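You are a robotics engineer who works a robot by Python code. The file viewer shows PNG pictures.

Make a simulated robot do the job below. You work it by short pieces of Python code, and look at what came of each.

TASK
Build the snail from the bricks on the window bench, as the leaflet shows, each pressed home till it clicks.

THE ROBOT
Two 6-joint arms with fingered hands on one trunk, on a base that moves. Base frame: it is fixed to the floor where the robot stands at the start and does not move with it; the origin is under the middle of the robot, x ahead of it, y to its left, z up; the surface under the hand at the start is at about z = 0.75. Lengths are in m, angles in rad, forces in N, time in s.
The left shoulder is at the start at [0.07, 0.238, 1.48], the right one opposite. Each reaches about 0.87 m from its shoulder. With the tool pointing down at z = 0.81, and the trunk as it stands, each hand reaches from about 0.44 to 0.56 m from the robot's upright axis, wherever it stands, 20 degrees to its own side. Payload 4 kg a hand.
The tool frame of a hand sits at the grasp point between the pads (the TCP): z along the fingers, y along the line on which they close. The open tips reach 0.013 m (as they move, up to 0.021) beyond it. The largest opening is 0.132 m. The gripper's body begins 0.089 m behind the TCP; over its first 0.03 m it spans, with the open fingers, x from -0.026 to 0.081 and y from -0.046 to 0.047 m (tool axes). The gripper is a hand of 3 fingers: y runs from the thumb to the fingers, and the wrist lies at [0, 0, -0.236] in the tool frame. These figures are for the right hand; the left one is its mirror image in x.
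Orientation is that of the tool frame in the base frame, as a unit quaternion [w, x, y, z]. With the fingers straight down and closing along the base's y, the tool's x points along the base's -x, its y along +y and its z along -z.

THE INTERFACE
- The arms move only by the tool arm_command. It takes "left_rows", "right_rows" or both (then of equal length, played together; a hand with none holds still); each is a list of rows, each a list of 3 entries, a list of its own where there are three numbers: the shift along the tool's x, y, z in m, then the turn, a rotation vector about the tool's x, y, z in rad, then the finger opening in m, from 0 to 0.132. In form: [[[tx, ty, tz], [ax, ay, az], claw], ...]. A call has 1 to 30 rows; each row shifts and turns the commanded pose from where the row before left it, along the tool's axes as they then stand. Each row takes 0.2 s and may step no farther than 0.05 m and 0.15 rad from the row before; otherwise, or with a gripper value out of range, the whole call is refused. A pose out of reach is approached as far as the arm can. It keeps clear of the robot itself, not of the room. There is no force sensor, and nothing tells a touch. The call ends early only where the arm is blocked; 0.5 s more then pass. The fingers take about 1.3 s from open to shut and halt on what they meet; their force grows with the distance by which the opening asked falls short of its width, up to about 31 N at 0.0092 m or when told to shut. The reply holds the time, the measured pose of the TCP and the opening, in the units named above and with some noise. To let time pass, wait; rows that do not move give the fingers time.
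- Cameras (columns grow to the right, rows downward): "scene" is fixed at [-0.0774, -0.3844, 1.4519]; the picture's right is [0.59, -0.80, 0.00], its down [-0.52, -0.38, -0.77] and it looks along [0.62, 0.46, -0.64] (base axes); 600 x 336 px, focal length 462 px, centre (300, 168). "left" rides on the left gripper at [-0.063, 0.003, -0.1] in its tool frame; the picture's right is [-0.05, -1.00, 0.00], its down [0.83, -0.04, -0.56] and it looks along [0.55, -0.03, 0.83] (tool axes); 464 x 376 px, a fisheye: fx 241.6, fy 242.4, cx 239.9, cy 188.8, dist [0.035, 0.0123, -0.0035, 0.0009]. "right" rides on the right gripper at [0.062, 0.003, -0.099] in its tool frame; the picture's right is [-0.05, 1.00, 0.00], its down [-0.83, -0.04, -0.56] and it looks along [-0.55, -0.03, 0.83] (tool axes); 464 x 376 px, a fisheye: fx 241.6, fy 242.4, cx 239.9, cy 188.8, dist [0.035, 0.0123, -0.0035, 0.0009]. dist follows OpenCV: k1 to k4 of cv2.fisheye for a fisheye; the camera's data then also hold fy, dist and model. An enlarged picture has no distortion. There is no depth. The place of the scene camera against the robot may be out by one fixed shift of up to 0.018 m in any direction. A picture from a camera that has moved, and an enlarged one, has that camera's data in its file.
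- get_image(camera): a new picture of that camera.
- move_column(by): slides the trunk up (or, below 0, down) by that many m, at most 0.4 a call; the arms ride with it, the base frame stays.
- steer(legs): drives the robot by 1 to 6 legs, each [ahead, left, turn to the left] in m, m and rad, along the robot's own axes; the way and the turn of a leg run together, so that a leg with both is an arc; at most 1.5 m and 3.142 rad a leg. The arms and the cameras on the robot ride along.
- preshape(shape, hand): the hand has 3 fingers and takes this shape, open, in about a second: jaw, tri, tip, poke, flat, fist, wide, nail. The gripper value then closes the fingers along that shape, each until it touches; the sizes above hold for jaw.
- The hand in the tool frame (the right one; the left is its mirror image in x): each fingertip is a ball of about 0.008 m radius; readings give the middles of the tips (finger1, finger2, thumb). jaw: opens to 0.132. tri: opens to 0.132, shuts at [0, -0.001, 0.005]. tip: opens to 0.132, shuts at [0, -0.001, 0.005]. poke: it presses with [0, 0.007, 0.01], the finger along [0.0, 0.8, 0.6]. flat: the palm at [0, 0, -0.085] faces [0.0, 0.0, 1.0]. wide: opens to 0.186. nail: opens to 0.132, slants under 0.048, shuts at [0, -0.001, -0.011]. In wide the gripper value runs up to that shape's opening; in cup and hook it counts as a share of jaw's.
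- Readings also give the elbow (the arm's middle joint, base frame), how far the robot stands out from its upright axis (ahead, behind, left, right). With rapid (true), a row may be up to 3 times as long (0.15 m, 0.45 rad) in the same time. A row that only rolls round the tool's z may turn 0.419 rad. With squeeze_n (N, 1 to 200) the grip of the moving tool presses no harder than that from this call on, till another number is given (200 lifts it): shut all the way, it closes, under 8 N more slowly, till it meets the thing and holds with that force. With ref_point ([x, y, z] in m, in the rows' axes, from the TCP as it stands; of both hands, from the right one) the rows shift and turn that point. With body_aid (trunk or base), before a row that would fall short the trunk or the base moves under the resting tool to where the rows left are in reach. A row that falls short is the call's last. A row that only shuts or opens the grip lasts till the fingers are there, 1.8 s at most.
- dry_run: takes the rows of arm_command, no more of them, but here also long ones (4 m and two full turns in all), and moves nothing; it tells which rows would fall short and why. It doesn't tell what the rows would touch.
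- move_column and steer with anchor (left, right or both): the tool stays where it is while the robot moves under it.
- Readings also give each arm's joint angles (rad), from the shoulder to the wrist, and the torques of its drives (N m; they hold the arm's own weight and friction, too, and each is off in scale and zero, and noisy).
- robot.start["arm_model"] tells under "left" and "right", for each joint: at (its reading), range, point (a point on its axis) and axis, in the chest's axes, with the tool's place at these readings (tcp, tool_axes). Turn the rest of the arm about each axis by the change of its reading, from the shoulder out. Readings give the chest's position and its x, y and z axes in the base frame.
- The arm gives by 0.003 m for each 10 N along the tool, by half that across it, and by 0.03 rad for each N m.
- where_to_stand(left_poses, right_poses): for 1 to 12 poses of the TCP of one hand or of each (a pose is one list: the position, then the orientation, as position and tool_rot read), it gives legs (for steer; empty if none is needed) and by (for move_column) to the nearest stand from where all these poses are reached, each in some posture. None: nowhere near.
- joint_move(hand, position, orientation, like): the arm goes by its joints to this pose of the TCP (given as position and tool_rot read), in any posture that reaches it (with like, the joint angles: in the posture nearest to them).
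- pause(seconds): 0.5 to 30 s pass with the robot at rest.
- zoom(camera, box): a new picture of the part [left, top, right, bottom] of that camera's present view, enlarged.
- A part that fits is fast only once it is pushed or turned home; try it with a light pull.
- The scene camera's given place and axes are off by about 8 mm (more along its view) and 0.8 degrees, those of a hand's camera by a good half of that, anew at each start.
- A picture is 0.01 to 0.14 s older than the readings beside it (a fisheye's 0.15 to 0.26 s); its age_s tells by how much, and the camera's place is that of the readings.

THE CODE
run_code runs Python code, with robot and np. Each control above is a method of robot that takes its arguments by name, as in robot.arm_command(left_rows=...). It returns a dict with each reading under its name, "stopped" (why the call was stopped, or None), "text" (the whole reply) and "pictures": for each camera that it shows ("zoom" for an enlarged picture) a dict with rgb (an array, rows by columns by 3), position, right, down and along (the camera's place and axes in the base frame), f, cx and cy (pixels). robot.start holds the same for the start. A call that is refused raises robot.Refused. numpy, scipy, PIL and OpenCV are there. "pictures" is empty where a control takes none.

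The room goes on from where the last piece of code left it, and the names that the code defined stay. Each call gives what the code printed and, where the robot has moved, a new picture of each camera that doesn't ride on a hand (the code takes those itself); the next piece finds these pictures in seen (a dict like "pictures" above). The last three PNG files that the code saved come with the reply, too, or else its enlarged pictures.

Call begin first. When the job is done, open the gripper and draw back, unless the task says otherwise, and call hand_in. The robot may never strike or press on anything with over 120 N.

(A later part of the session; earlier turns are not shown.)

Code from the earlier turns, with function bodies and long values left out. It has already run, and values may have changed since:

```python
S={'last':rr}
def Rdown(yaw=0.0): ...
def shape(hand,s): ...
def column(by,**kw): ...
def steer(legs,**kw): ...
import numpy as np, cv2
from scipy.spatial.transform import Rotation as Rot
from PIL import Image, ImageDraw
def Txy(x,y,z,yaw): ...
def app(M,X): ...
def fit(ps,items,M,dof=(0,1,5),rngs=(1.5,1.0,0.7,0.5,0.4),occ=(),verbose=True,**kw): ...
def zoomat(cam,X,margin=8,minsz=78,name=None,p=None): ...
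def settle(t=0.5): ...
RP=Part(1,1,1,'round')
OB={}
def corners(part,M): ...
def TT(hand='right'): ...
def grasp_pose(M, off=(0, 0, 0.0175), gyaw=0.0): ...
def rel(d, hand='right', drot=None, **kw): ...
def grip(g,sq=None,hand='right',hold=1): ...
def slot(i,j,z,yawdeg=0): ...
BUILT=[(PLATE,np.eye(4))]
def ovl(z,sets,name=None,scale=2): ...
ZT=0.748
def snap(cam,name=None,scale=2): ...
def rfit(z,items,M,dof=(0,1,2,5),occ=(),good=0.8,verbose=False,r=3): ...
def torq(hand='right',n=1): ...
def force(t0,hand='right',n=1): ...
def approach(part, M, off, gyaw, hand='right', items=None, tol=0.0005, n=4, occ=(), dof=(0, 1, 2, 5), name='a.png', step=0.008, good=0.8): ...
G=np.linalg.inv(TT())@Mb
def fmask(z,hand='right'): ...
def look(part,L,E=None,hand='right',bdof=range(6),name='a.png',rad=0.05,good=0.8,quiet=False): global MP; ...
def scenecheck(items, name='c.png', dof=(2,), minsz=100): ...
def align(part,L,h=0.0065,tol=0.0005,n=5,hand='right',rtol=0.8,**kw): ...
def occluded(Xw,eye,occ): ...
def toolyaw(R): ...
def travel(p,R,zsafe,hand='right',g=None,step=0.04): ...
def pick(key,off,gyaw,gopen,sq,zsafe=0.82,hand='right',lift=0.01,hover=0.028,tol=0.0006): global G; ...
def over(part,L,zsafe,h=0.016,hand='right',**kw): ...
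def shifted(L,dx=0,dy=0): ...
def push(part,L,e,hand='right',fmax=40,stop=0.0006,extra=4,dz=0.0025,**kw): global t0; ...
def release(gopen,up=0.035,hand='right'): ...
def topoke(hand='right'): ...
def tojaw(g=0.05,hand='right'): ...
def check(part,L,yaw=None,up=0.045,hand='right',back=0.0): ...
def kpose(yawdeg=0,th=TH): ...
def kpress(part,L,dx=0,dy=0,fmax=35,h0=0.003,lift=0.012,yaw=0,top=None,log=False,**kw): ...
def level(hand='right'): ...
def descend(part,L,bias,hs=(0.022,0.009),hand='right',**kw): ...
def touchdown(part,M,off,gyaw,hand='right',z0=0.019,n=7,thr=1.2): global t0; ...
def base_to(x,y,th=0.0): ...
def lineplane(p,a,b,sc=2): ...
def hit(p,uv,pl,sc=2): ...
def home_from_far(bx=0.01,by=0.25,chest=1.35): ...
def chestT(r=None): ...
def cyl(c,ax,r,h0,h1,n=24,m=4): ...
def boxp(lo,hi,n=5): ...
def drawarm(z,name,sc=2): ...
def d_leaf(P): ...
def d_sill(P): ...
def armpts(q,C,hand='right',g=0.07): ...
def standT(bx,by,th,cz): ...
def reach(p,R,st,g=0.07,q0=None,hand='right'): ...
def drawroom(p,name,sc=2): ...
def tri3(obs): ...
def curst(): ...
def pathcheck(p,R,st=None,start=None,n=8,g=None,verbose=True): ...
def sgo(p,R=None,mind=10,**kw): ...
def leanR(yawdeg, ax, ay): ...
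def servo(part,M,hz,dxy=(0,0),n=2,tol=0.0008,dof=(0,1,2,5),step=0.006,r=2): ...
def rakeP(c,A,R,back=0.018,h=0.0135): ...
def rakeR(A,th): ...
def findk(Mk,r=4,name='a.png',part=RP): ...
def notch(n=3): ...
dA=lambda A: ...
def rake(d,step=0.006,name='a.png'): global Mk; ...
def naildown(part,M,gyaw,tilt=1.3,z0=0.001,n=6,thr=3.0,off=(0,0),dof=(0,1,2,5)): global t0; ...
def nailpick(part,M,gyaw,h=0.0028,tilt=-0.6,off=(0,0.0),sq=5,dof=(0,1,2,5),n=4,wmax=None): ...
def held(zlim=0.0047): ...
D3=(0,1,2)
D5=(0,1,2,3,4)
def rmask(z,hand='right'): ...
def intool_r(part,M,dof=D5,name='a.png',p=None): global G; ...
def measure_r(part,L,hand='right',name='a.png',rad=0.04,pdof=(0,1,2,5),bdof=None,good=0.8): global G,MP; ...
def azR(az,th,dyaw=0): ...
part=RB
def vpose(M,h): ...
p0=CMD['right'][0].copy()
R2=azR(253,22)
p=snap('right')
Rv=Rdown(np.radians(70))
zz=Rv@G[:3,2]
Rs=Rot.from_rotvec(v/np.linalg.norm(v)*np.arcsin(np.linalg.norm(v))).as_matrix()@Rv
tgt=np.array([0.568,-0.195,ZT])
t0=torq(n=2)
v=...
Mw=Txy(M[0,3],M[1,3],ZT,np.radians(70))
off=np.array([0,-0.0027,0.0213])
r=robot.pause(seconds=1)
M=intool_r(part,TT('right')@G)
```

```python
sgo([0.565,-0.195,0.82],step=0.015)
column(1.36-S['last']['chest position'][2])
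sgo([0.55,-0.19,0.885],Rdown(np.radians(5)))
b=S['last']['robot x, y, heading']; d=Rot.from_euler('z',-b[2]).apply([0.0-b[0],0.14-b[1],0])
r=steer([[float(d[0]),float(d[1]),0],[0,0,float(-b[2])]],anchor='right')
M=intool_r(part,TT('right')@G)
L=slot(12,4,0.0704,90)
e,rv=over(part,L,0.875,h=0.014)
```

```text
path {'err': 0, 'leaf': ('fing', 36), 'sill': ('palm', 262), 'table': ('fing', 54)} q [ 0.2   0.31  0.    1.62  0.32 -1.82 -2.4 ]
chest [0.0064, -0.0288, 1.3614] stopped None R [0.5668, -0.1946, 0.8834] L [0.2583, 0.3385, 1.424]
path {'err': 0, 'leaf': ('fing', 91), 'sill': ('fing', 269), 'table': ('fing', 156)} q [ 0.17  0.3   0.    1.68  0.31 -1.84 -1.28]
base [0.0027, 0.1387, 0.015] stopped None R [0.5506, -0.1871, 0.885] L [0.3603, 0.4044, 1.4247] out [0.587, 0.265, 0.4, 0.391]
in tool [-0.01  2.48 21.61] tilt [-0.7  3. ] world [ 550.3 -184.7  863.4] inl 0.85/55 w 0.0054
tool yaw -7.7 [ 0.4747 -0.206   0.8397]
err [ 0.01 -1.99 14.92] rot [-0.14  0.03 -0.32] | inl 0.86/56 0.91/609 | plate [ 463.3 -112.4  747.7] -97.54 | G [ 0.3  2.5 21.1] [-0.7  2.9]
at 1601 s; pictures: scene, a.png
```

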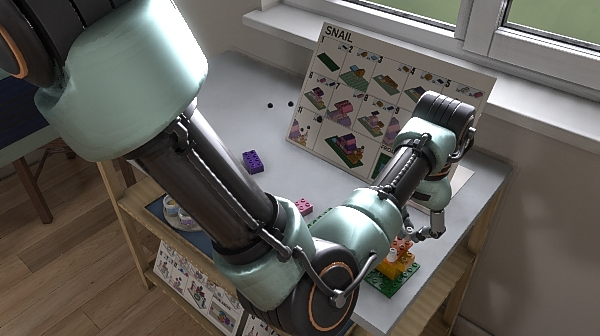

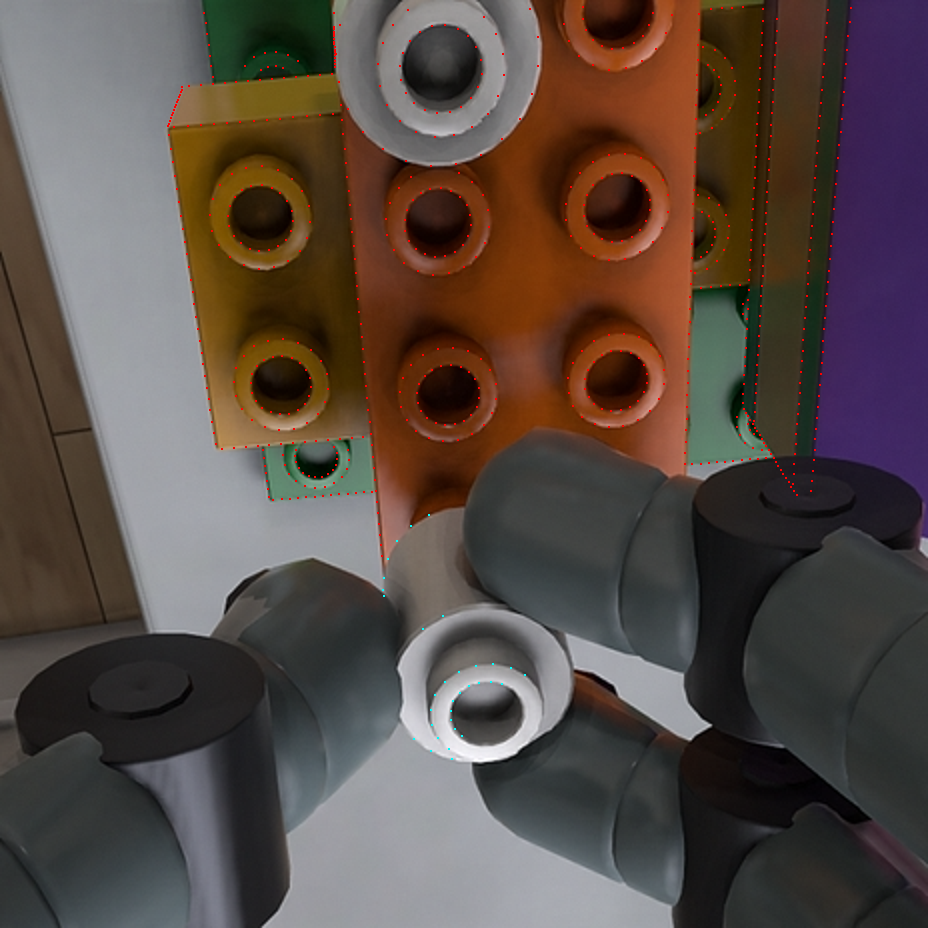

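```python
e,rv=align(part,L,h=0.0058,n=4,tol=0.0004,rtol=1.5)
if not S['slip']:
    e,rv=push(part,L,e,fmax=6.5,stop=0.0006,extra=2.5,dz=0.0012)
ovl(S['z1'],[(part,S['Mb'])],'b.png')
```

```text
err [-0.54 -0.54  4.97] rot [0.18 0.36 0.21] | inl 0.82/55 0.90/596 | plate [ 465.3 -112.   747.1] -97.61 | G [ 0.2  2.5 21.3] [-0.7  3. ]
err [ 0.37 -0.11  5.08] rot [-0.12  0.01  0.21] | inl 0.84/56 0.87/567 | plate [ 463.3 -112.4  747.9] -97.61 | G [ 0.3  2.5 21.2] [-0.7  2.9]
err [-0.05  0.04  3.52] rot [ 0.3  -0.64  0.27] | inl 0.84/56 0.85/591 | plate [ 464.6 -112.   747.9] -97.67 | G [ 0.   2.3 21.4] [-0.2  3.5]
     F [ 0.5 -0.3  0.1]
err [0.03 0.15 2.85] rot [ 1.22 -0.38  0.16] | inl 0.82/56 0.90/559 | plate [ 463.9 -111.2  747.8] -97.57 | G [-0.3  2.3 21.3] [0.7 3.4]
     F [0.6 0.1 1.8]
err [-0.03  0.06  2.48] rot [ 0.42 -0.77  0.23] | inl 0.84/57 0.85/571 | plate [ 464.4 -113.   747.2] -97.74 | G [ 0.1  2.3 20.9] [-0.1  3.7]
     F [ 0.1 -0.8  3.4]
err [-0.04  0.14  0.81] rot [ 0.91 -0.39  0.25] | inl 0.81/57 0.87/545 | plate [ 463.9 -110.4  748.2] -97.76 | G [-0.2  2.5 21.1] [0.3 3.3]
     F [0.7 0.1 2.9]
err [-0.04  0.18 -0.23] rot [ 0.88 -0.4   0.28] | inl 0.86/58 0.86/561 | plate [ 463.8 -113.   749.3] -97.8 | G [-0.2  2.5 20.9] [0.3 3.3]
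     F [ 0.9 -0.4  4.1]
err [-0.05  0.16 -0.38] rot [-0.23  0.18  0.3 ] | inl 0.84/58 0.90/579 | plate [ 463.8 -113.   749.3] -97.81 | G [ 0.1  2.7 20.9] [-0.7  2.9]
     F [-0.   0.3  5.2]
err [-0.1   0.06 -0.27] rot [-0.22  0.07  0.34] | inl 0.82/57 0.86/560 | plate [ 464.6 -112.6  747.8] -97.75 | G [ 0.3  2.7 20.4] [-1.2  2.4]
     F [ 0.1 -0.2  5.6]
err [-0.01  0.2  -0.46] rot [-0.15 -0.08  0.39] | inl 0.84/57 0.86/555 | plate [ 464.6 -111.6  748.2] -97.68 | G [ 0.2  2.5 19.9] [-0.8  3. ]
     F [-1.1  0.5  7.2]
     unloaded F [ 1.1 -0.7  2.3]
at 1613 s; pictures: scene, a.png, b.png
```

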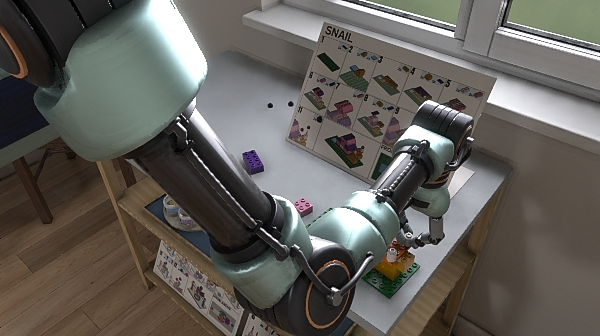

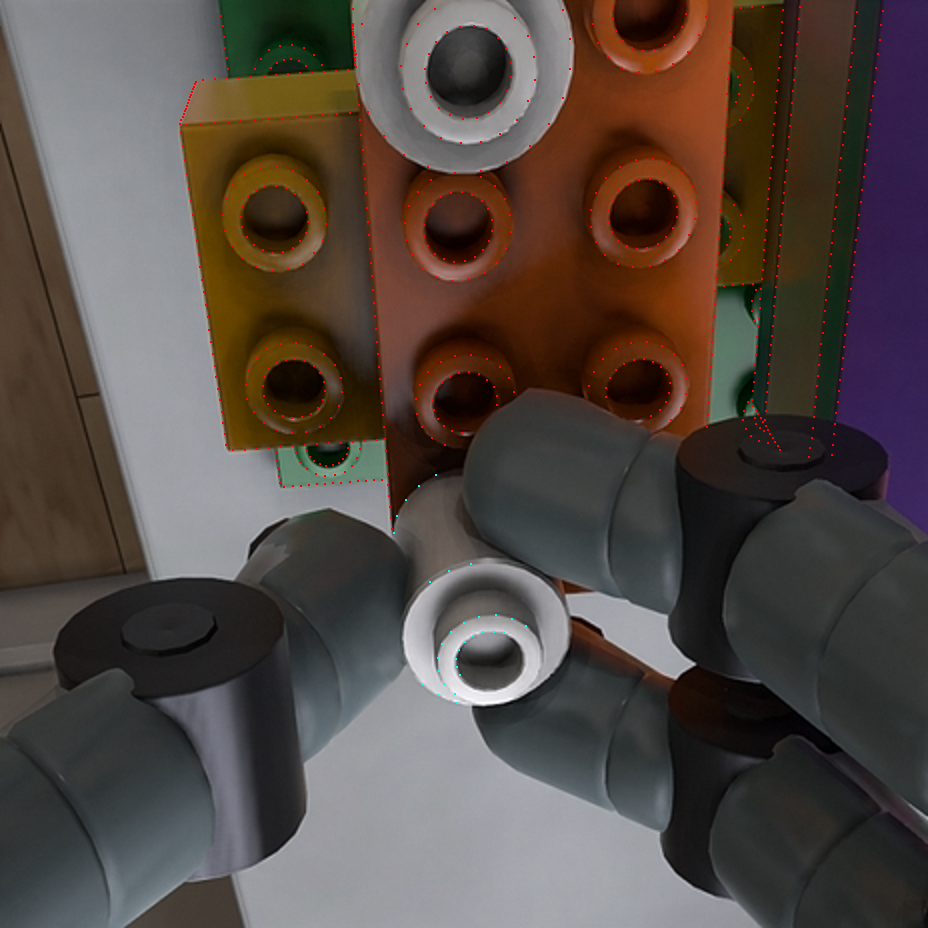

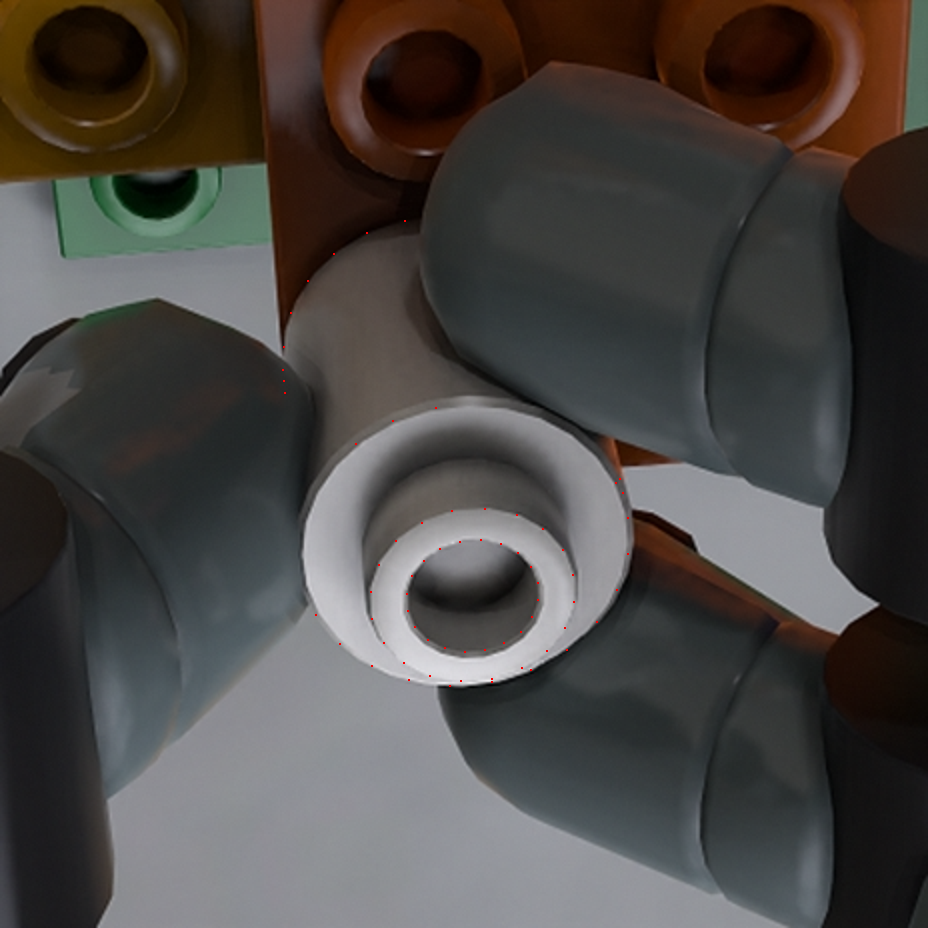

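```python
S['E']=L
grip(0.0125); settle(); rel([0,0,0.004],step=0.002); grip(0.024); rel([0,0,0.035],step=0.008); settle()
e,rv=look(part,L,E=L,bdof=(2,3,4))
sgo([0.47,-0.14,0.91],Rdown(np.radians(-60)))
base_to(0.01,0.53,0.0)
z=scenecheck([(part,L)],dof=(2,),minsz=60)
BUILT.append((part,L))
```

```text
grip 0.0117 [[11.7, 12.9, 4.5], [-12.5, 12.6, 5.3], [-0.3, -14.5, 3.7]]
grip 0.0246 [[12.5, 19.9, 4.5], [-12.2, 20.5, 5.3], [-1.2, -21.5, 4.8]]
look [ 0.    0.   -0.22] rot [-0.12  0.16  0.  ] | inl 0.93/170 0.88/897 | plate [ 463.5 -111.7  748.1] -97.93
path {'err': 0, 'leaf': ('fing', 184), 'sill': ('palm', 366), 'table': ('fing', 150)} q [ 0.19  0.15  0.    1.76  0.16 -1.95 -0.48]
base [0.007, 0.5337, 0.021] stopped None R [0.4795, 0.2594, 0.9102] L [0.3649, 0.8032, 1.4234] out [0.53, 0.265, 0.401, 0.343]
scene plate [ 463.2 -112.   748.1] inl 0.80
   scene: height -0.11 tilt [ 0.  0. -0.] inl 0.83/86
at 1624 s; pictures: scene, a.png, c.png
```

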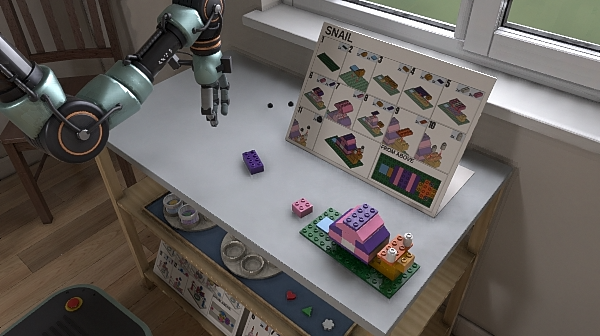

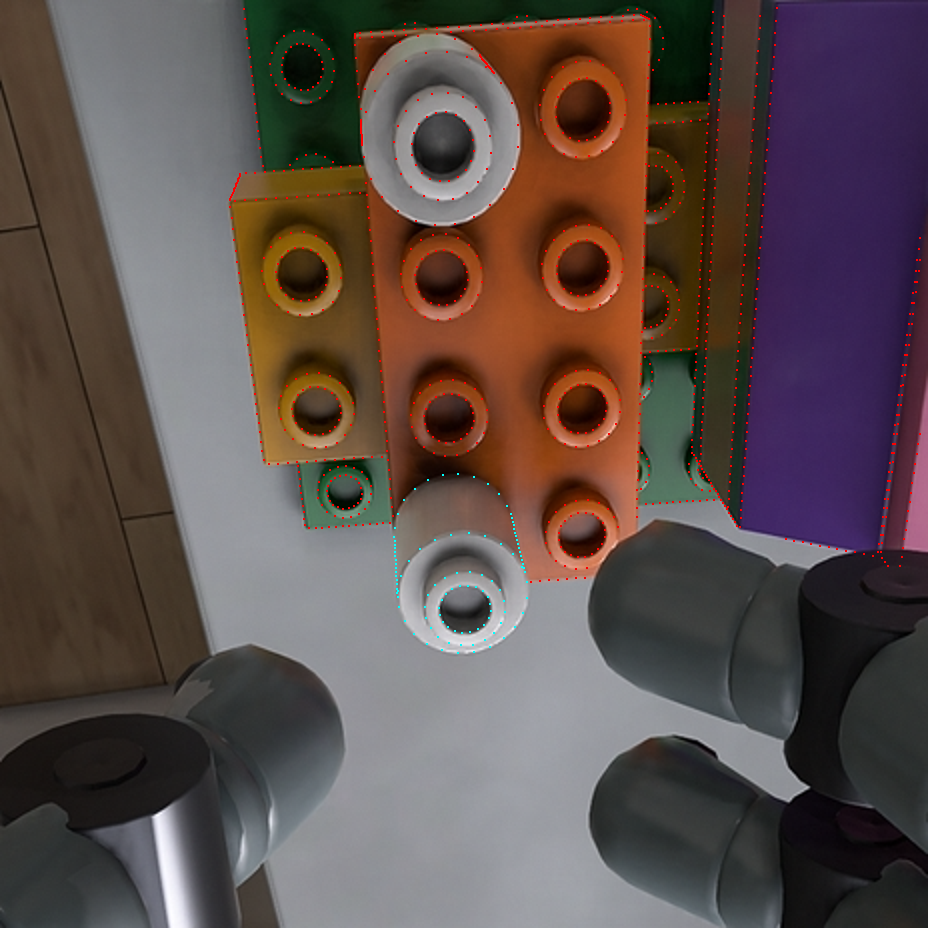

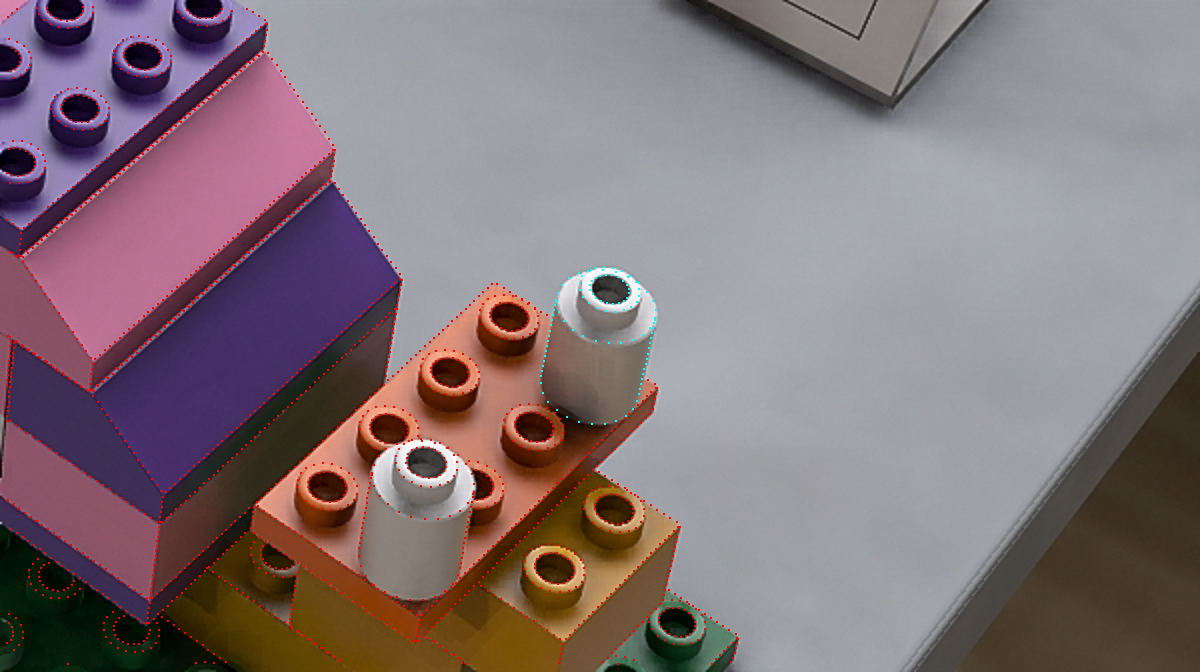

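```python
base_to(0.02,0.53,0.35)
base_to(0.062,0.53,0.35)
sgo([0.70,0.40,0.93],Rdown(np.radians(-46)))
column(1.24-S['last']['chest position'][2])
r=shape('right','nail'); grip(0.026,5); settle()
part=RP; Mk=Txy(*OB['black1'][1][:2,3],ZT,np.radians(-46))
sgo(Mk[:3,3]+[0,0,0.03],Rdown(np.radians(-46)))
z=rmask(zoomat('right',corners(RP,Mk),margin=16)); M=rfit(z,RP,Mk,r=5,dof=(0,1),good=0.7); print(M[:3,3],fit.q['inl']); M[2,3]=ZT
def kdown(M,off=(0,-0.002),thr=2.0,tilt=-0.6,hend=None):
    global t0
    Rx=Rot.from_euler('x',np.radians(tilt)).as_matrix()
    for k,h in enumerate((0.008,0.002,0.001)):
        gp,gR=grasp_pose(M,(off[0],off[1],h),0.0); gR=gR@Rx; Tm=TT('right')
        rel(gp-Tm[:3,3],drot=Rot.from_matrix(gR@Tm[:3,:3].T).as_rotvec(),step=0.006); settle()
        M=intool_r(RP,M,dof=(0,1),name=None)
        if k==0: t0=torq(n=2)
    for k in range(6):
        gp,gR=grasp_pose(M,(off[0],off[1],0),0.0); d=gp-TT('right')[:3,3]
        rel([0.7*d[0],0.7*d[1],-0.0009] if k<2 else [0,0,-0.0009]); settle(); M=intool_r(RP,M,dof=(0,1),name=None); F=force(t0,n=2); print('    F',F.round(1))
        if F[2]>thr: break
    return intool_r(RP,M,dof=D3)
M=kdown(M)
```

```text
base [0.02, 0.5329, 0.353] stopped None R [0.5587, 0.4246, 0.9092] L [0.2716, 0.899, 1.4239] out [0.53, 0.256, 0.399, 0.345]
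base [0.0591, 0.5257, 0.355] stopped None R [0.599, 0.4201, 0.9088] L [0.3132, 0.8978, 1.4244] out [0.53, 0.263, 0.399, 0.345]
path {'err': 0, 'leaf': ('fing', 162), 'sill': ('fing', 180), 'table': ('fing', 183)} q [ 0.51  0.24  0.    1.33  0.21 -1.86 -0.47]
chest [0.0633, 0.5283, 1.2397] stopped None R [0.6994, 0.4008, 0.8112] L [0.3115, 0.8964, 1.3035]
grip 0.0265 [[12.8, 21.2, -10.7], [-12.3, 20.2, -10.9], [-1.0, -22.1, -12.2]]
path {'err': 0, 'leaf': ('palm', 86), 'sill': ('palm', 106), 'table': ('fing', 50)} q [ 0.69  0.31  0.    0.91  0.23 -1.63 -0.6 ]
[0.7568 0.3547 0.748 ] 0.8513513513513513
in tool [0.77 0.9  7.3 ] tilt [0.2 0.1] world [756.7 354.1 748. ] inl 0.77/74 w 0.0259
in tool [-1.64  1.23  2.42] tilt [-0.   0.9] world [758.2 353.9 748. ] inl 0.81/73 w 0.0259
in tool [-0.7   2.2   2.81] tilt [0.1 0.3] world [757.5 352.4 747. ] inl 0.84/73 w 0.0259
in tool [-0.48  2.24  2.61] tilt [0.1 0.3] world [757.6 352.2 747. ] inl 0.84/73 w 0.0259
    F [-0.1  0.2  0.2]
in tool [-0.02  2.17  0.81] tilt [0.  0.4] world [758.  354.2 747.5] inl 0.79/73 w 0.0259
    F [ 0.   0.2 -0.4]
in tool [ 1.13  1.28 -0.79] tilt [0.1 0.3] world [757.1 353.7 747.5] inl 0.84/73 w 0.0259
    F [-0.1 -0.1  1.1]
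in tool [ 1.21  1.4  -0.89] tilt [0.1 0.3] world [757.2 353.6 747.5] inl 0.86/73 w 0.0261
    F [-0.8  0.5  2.9]
in tool [ 0.67  1.38 -0.05] tilt [0.1 0.3] world [757.5 353.2 746.7] inl 0.81/73 w 0.0259
at 1647 s; pictures: scene, a.png
```

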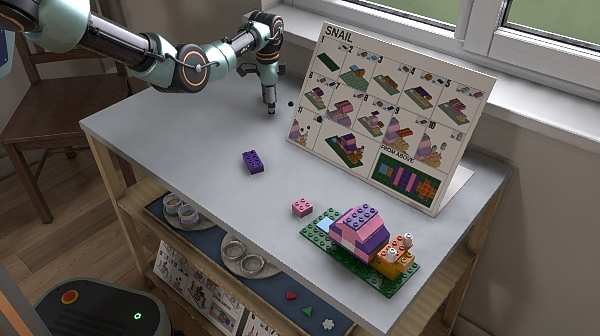

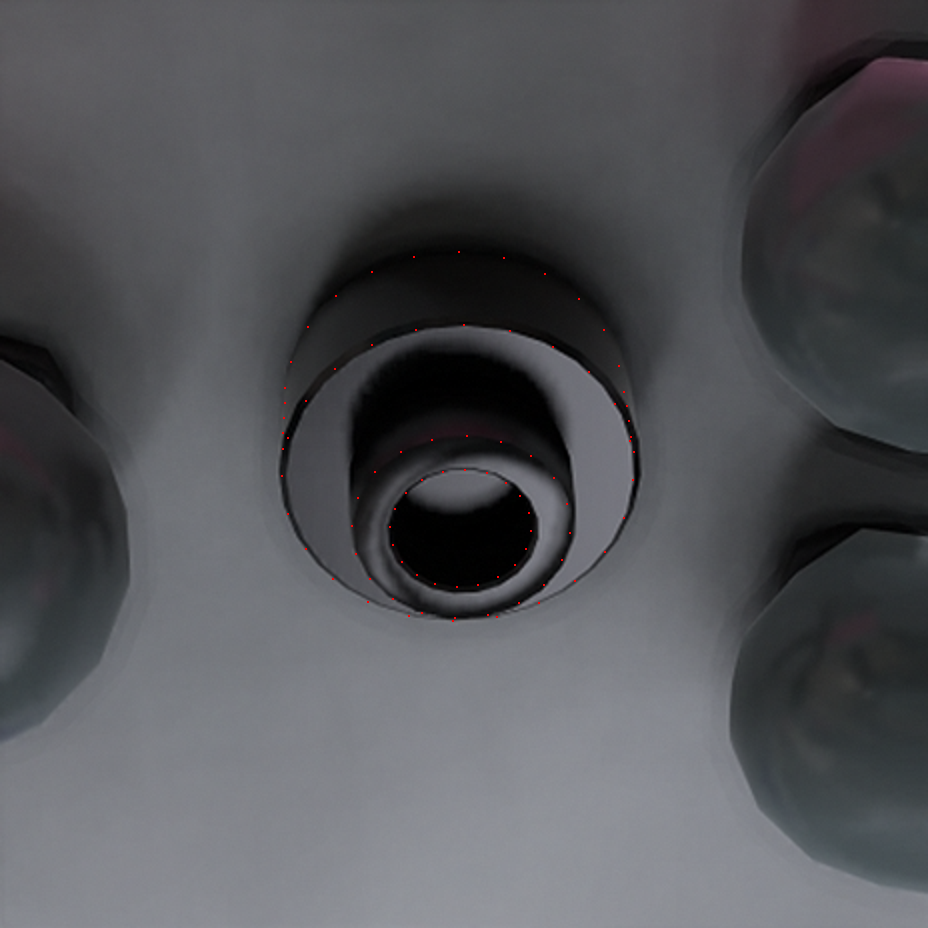

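```python
grip(0.0,2); t1=S['last']['time']; M=intool_r(part,M,name='c.png')
rel([0,0,0.008],step=0.008); settle()
for k in range(5):
    M=intool_r(part,TT('right')@G); print('   t',round(S['last']['time']-t1,1),np.round(np.array(S['last']['right_fingertips'])*1000,1).tolist()); r=robot.pause(seconds=1.5); S['last']=r
```

```text
grip 0.0067 [[11.5, 10.1, -11.4], [-11.4, 9.4, -11.3], [-0.1, -14.3, -12.1]]
in tool [ 0.45  1.17 -0.93] tilt [-0.6  1.1] world [757.4 353.1 747.7] inl 0.78/59 w 0.0067
in tool [ 2.15  0.81 -1.92] tilt [-1.1  1.1] world [756.4 354.3 756.2] inl 0.76/58 w 0.0068
   t 1.2 [[11.5, 10.1, -11.4], [-12.4, 10.3, -11.2], [0.1, -13.8, -12.4]]
in tool [ 2.52  0.74 -2.3 ] tilt [-1.4  1.8] world [756.1 354.6 756.6] inl 0.74/58 w 0.0069
   t 2.7 [[11.5, 10.1, -11.4], [-12.0, 8.8, -11.2], [0.1, -13.8, -12.4]]
in tool [ 2.56  0.75 -2.36] tilt [-1.4  1.7] world [756.1 354.7 756.7] inl 0.74/58 w 0.0069
   t 4.2 [[11.5, 10.1, -11.4], [-12.0, 8.8, -11.2], [0.1, -13.8, -12.4]]
in tool [ 2.6   0.76 -2.4 ] tilt [-1.4  1.7] world [756.  354.7 756.7] inl 0.76/58 w 0.0069
   t 5.7 [[11.5, 10.1, -11.4], [-12.0, 8.8, -11.2], [0.1, -13.8, -12.4]]
in tool [ 2.6   0.76 -2.4 ] tilt [-1.4  1.7] world [756.  354.7 756.7] inl 0.76/58 w 0.0069
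   t 7.2 [[11.5, 10.1, -11.4], [-12.0, 8.8, -11.2], [0.1, -13.8, -12.4]]
at 1657 s; pictures: scene, c.png, a.png
```

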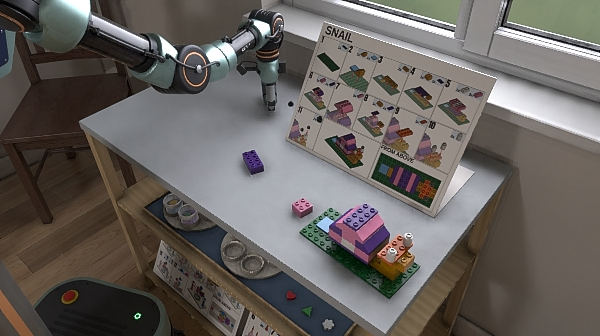

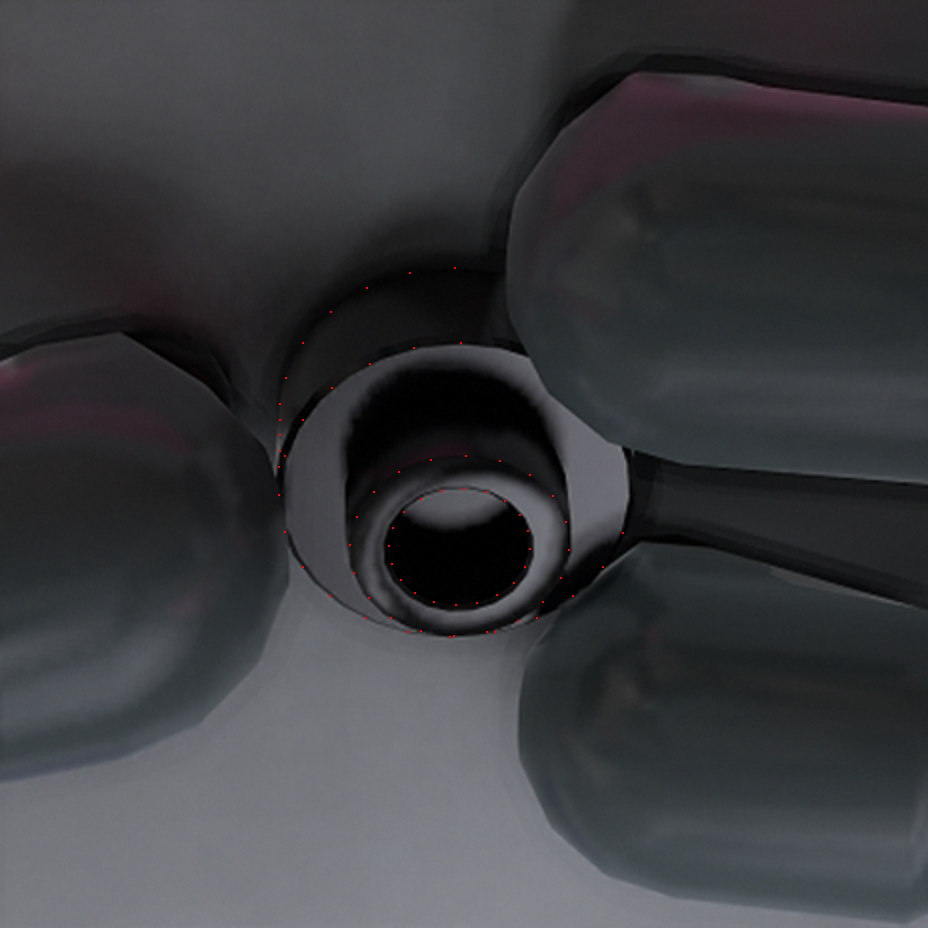

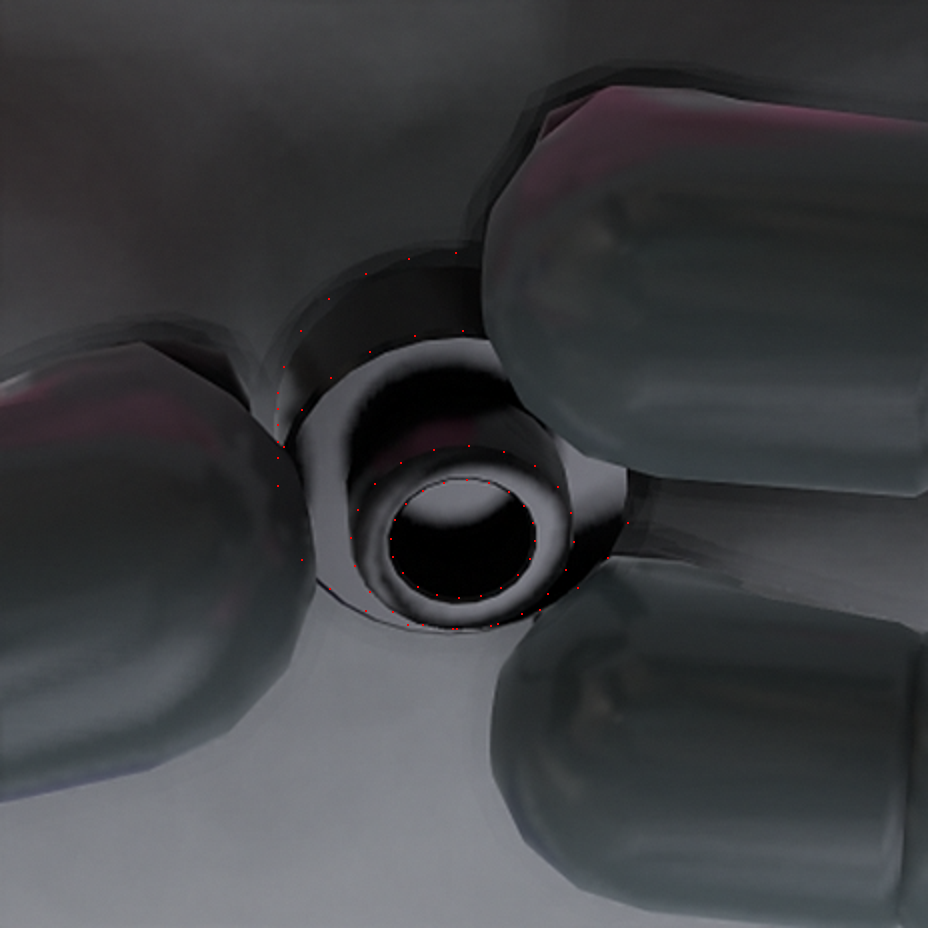

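```python
def slide(Mb,z,x0=0.0,hc=0.008):
    Tm=TT('right'); c=app(Mb,[0,0,hc])[0]; o=np.array(z['position']); Ti=np.linalg.inv(Tm)
    ct=app(Ti,c)[0]; ot=app(Ti,o)[0]; t=(x0-ot[0])/(ct[0]-ot[0]); M2=Mb.copy(); M2[:3,3]+=(o+t*(c-o))-c; return M2
def bright(z,g=0.55):
    z=dict(z); z['rgb']=(255*(z['rgb']/255.)**g).astype(np.uint8); return z
z=rmask(zoomat('right',corners(part,M)))
M1=slide(M,z); G1=np.linalg.inv(TT('right'))@M1; print(np.round(G1[:3,3]*1000,2))
for dof in (D3,D5):
    M2=fit(bright(z),part,M1,dof=dof,rngs=(0.5,0.4,0.3),verbose=False); G2=np.linalg.inv(TT('right'))@M2; print(np.round(G2[:3,3]*1000,2),np.round(np.degrees(G2[:2,2]),1),fit.q['inl'],np.round((np.linalg.inv(TT('right'))@slide(M2,z))[:3,3]*1000,2))
ovl(bright(z),[(part,M1)],'a.png')
zs=zoomat('scene',corners(part,M),minsz=40,margin=2); Image.fromarray(bright(zs,0.7)['rgb']).resize((1200,672),Image.LANCZOS).save('c.png')
```

```text
[0.2  0.66 1.12]
[ 2.27  0.74 -1.83] [-1.4  1.7] 0.7931034482758621 [0.2  0.66 1.2 ]
[0.57 0.71 0.3 ] [-0.1  1.4] 0.847457627118644 [0.01 0.68 1.13]
at 1657 s; pictures: a.png, c.png
```

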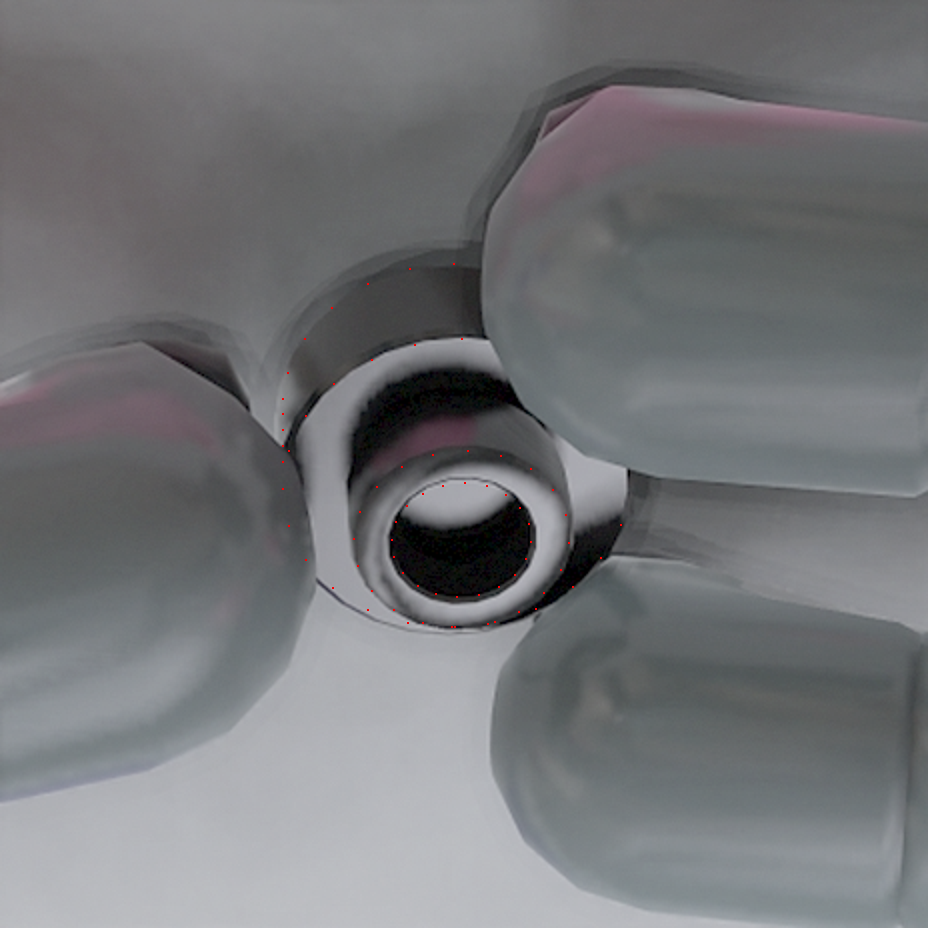

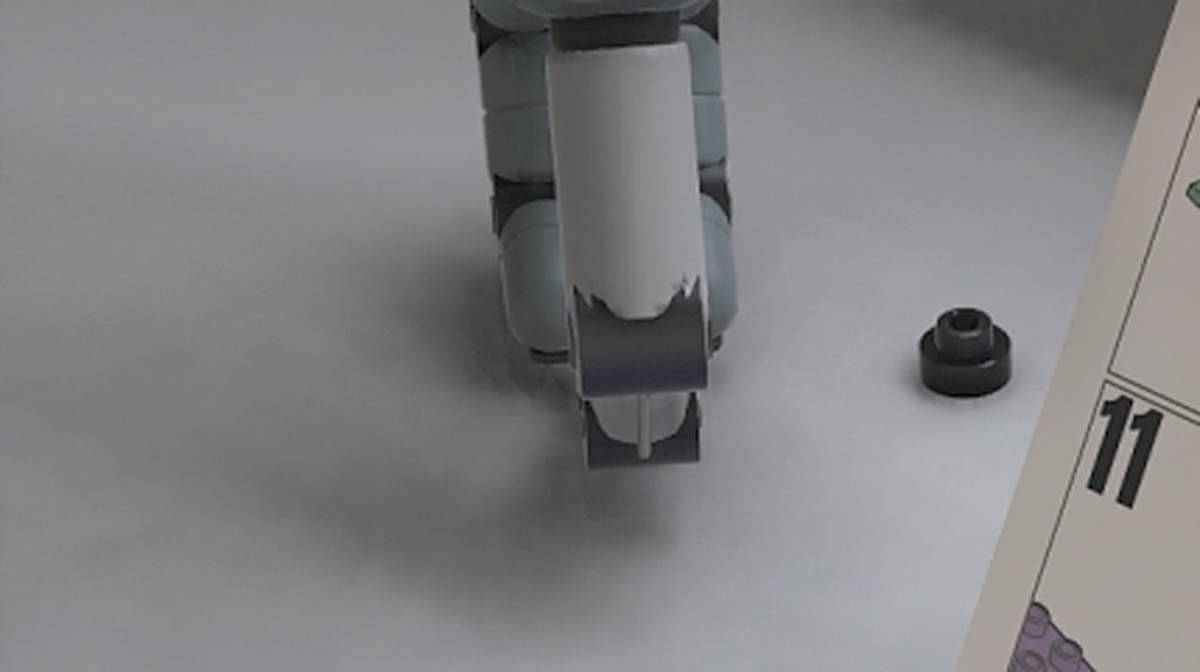

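```python
G=np.linalg.inv(TT('right'))@slide(M2,z)
def fitk(z,Mb):
    zb=bright(z); M2=fit(zb,RP,Mb,dof=D5,rngs=(0.7,0.5,0.4,0.3),verbose=False); q=dict(fit.q)
    if q['inl']<0.7:
        M3=rfit(zb,RP,Mb,dof=D5,good=0.7,r=2)
        if fit.q['inl']>q['inl']: M2,q=M3,dict(fit.q)
    S['kraw']=(np.linalg.inv(TT('right'))@M2)[:3,3]; fit.q=q
    return slide(M2,z)
def heldk(name='a.png',lim=0.0028):
    global G
    Mb=TT('right')@G; z=rmask(zoomat('right',corners(RP,Mb))); M=fitk(z,Mb); G=np.linalg.inv(TT('right'))@M
    print('t %.0f in tool'%S['last']['time'],np.round(G[:3,3]*1000,2),'raw',np.round(S['kraw']*1000,1),'tilt',np.round(np.degrees(G[:2,2]),1),'world',np.round(M[:3,3]*1000,1),'inl %.2f/%d'%(fit.q['inl'],fit.q['n']),'w',S['last']['right_grip_width'])
    if name: ovl(bright(z),[(RP,M)],name)
    if G[2,3]>lim or fit.q['inl']<0.5: raise RuntimeError('slipping?')
    return M
M=heldk()
zc=ZT+0.008
sgo([0.68,0.35,zc],Rdown(np.radians(-25)),step=0.012); M=heldk()
column(1.28-S['last']['chest position'][2],anchor='right'); M=heldk()
sgo([0.612,0.31,zc],Rdown(np.radians(-5)),step=0.012)
sgo([0.600,0.15,zc],step=0.012); M=heldk()
```

```text
t 1657 in tool [0.   0.66 1.1 ] raw [ 0.8  0.7 -0.1] tilt [-0.   1.9] world [757.8 352.8 753.2] inl 0.88/60 w 0.0069
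path {'err': 0, 'leaf': ('palm', 79), 'sill': ('palm', 115), 'table': ('fing', 26)} q [ 0.38  0.34  0.    1.34  0.31 -1.73 -0.86]
t 1659 in tool [-0.05  0.53  1.14] raw [0.3 0.5 0.7] tilt [0.4 2.7] world [680.1 350.1 755.4] inl 0.92/60 w 0.0069
chest [0.0626, 0.5286, 1.277] stopped None R [0.6804, 0.3491, 0.7569] L [0.3121, 0.8958, 1.3409]
t 1660 in tool [-0.05  0.65  1.16] raw [0.3 0.7 0.7] tilt [0.4 2.3] world [680.7 349.7 755.7] inl 0.92/60 w 0.0069
path {'err': 0, 'leaf': ('fing', 57), 'sill': ('palm', 186), 'table': ('fing', 28)} q [ 0.1   0.44  0.    1.55  0.44 -1.66 -1.14]
path {'err': 0, 'leaf': ('fing', 41), 'sill': ('palm', 249), 'table': ('fing', 27)} q [-0.12  0.88  0.    1.45  0.89 -1.38 -1.23]
t 1667 in tool [ 0.05 -0.22  1.92] raw [ 0.3 -0.2  1.5] tilt [-0.4 12.4] world [600.7 151.4 754.5] inl 0.88/58 w 0.0056
at 1667 s; pictures: scene, a.png
```

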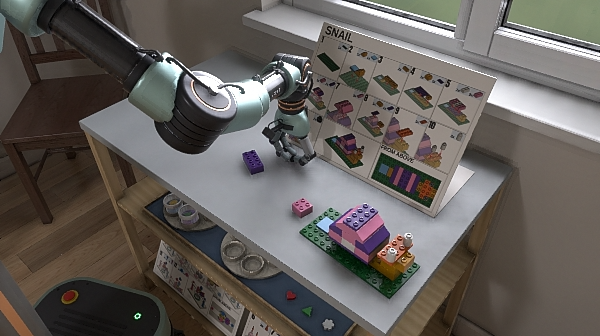

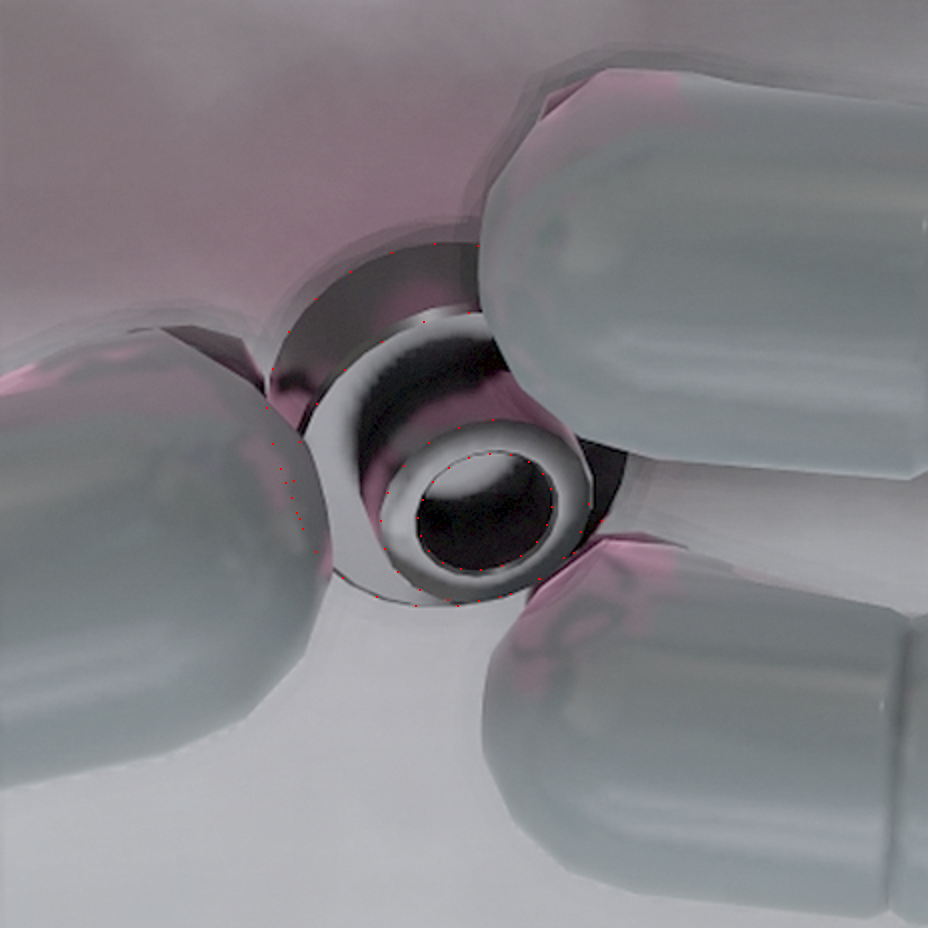

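```python
sgo([0.585,0.08,ZT+0.0055],step=0.015)
def kset(Mguess=None):
    global t0
    t0=torq(n=1)
    for k in range(7):
        zt=TT('right')[2,3]
        rel([0,0,-max(0.001,zt-ZT-0.0012)],step=0.003); settle(); F=force(t0,n=1); print('   z',round((TT('right')[2,3]-ZT)*1000,1),F.round(1))
        if F[2]>1.2 or TT('right')[2,3]<ZT+0.0003: break
    c=app(TT('right'),G[:3,3])[0]
    grip(0.014); grip(0.026); rel([0,0,0.025],step=0.008); settle()
    Mk=Txy(c[0],c[1],ZT,np.radians(toolyaw(TT('right')[:3,:3])))
    z=rmask(zoomat('right',corners(RP,Mk),margin=16)); M=rfit(bright(z),RP,Mk,r=4,dof=(0,1),good=0.7); print('lies at',M[:3,3],fit.q['inl']); ovl(bright(z),[(RP,M)],'a.png'); M[2,3]=ZT
    return M
Mk1=kset(); OB['black1']=[RP,Mk1]
```

```text
path {'err': 0, 'leaf': ('fing', 41), 'sill': ('palm', 250), 'table': ('fing', 25)} q [-0.24  1.03  0.    1.35  1.09 -1.22 -1.34]
   z 2.4 [-0.6  0.9  1.5]
grip 0.013 [[12.3, 15.2, -11.0], [-11.9, 15.2, -11.0], [0.0, -16.5, -12.5]]
grip 0.0243 [[11.9, 20.8, -10.5], [-11.7, 21.4, -11.5], [-0.5, -23.2, -12.1]]
lies at [0.5866 0.0775 0.7467] 0.821917808219178
at 1674 s; pictures: scene, a.png
```

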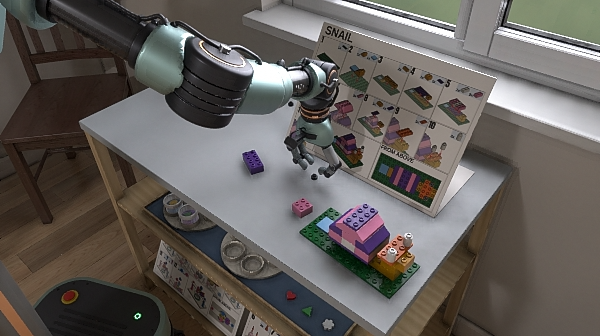

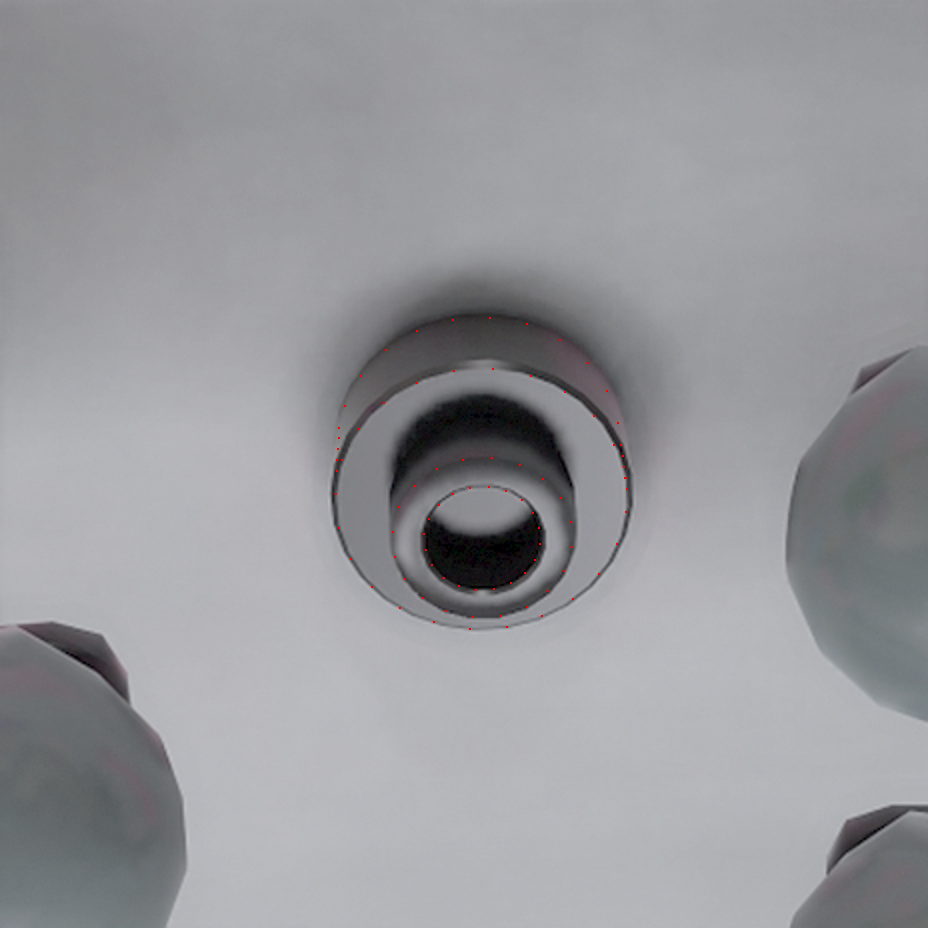

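```python
sgo([0.61,0.20,0.80]); sgo([0.70,0.36,0.80],Rdown(np.radians(-46)))
column(1.19-S['last']['chest position'][2],anchor='right')
Mk=Txy(*OB['black2'][1][:2,3],ZT,np.radians(-46))
sgo(Mk[:3,3]+[0,0,0.03],Rdown(np.radians(-46))); pathcheck(Mk[:3,3],Rdown(np.radians(-46)))
z=rmask(zoomat('right',corners(RP,Mk),margin=16)); M=rfit(bright(z),RP,Mk,r=5,dof=(0,1),good=0.7); print(M[:3,3],fit.q['inl']); M[2,3]=ZT
M=kdown(M,off=(0,-0.0012),thr=2.0)
```

```text
path {'err': 0, 'leaf': ('fing', 58), 'sill': ('palm', 243), 'table': ('fing', 49)} q [-0.05  0.85  0.    1.6   0.85 -1.54 -1.11]
path {'err': 0, 'leaf': ('fing', 42), 'sill': ('palm', 164), 'table': ('fing', 72)} q [ 0.46  0.31  0.    1.25  0.28 -1.72 -0.51]
chest [0.0638, 0.5276, 1.1947] stopped None R [0.7, 0.3588, 0.7988] L [0.3112, 0.8954, 1.2548]
path {'err': 0, 'leaf': ('palm', 51), 'sill': ('palm', 64), 'table': ('fing', 50)} q [ 0.88  0.38  0.    0.7   0.24 -1.62 -0.7 ]
path {'err': 0, 'leaf': ('palm', 52), 'sill': ('palm', 64), 'table': ('fing', 20)} q [ 0.9   0.36  0.    0.56  0.22 -1.51 -0.72]
[0.7966 0.3127 0.748 ] 0.8356164383561644
in tool [-0.68  0.43  9.1 ] tilt [0.1 0.6] world [796.3 312.  748. ] inl 0.86/74 w 0.0243
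in tool [-0.41  1.88  2.62] tilt [-0.2  0.5] world [797.  313.5 748. ] inl 0.89/73 w 0.0243
in tool [ 0.34  1.81 -0.78] tilt [0.2 0.5] world [796. 313. 748.] inl 0.82/74 w 0.0243
in tool [ 0.26  1.64 -1.18] tilt [0.1 0.6] world [795.7 313.1 748. ] inl 0.82/74 w 0.0243
    F [-0.1 -0.1  0.2]
in tool [-0.83  0.74 -0.79] tilt [0.1 0.6] world [796.4 312.5 748. ] inl 0.86/74 w 0.0258
    F [-0.6 -0.7  2.1]
in tool [-1.06  0.74 -0.1 ] tilt [0.1 0.6] world [796.6 312.4 747.2] inl 0.84/74 w 0.0261
at 1691 s; pictures: scene, a.png
```

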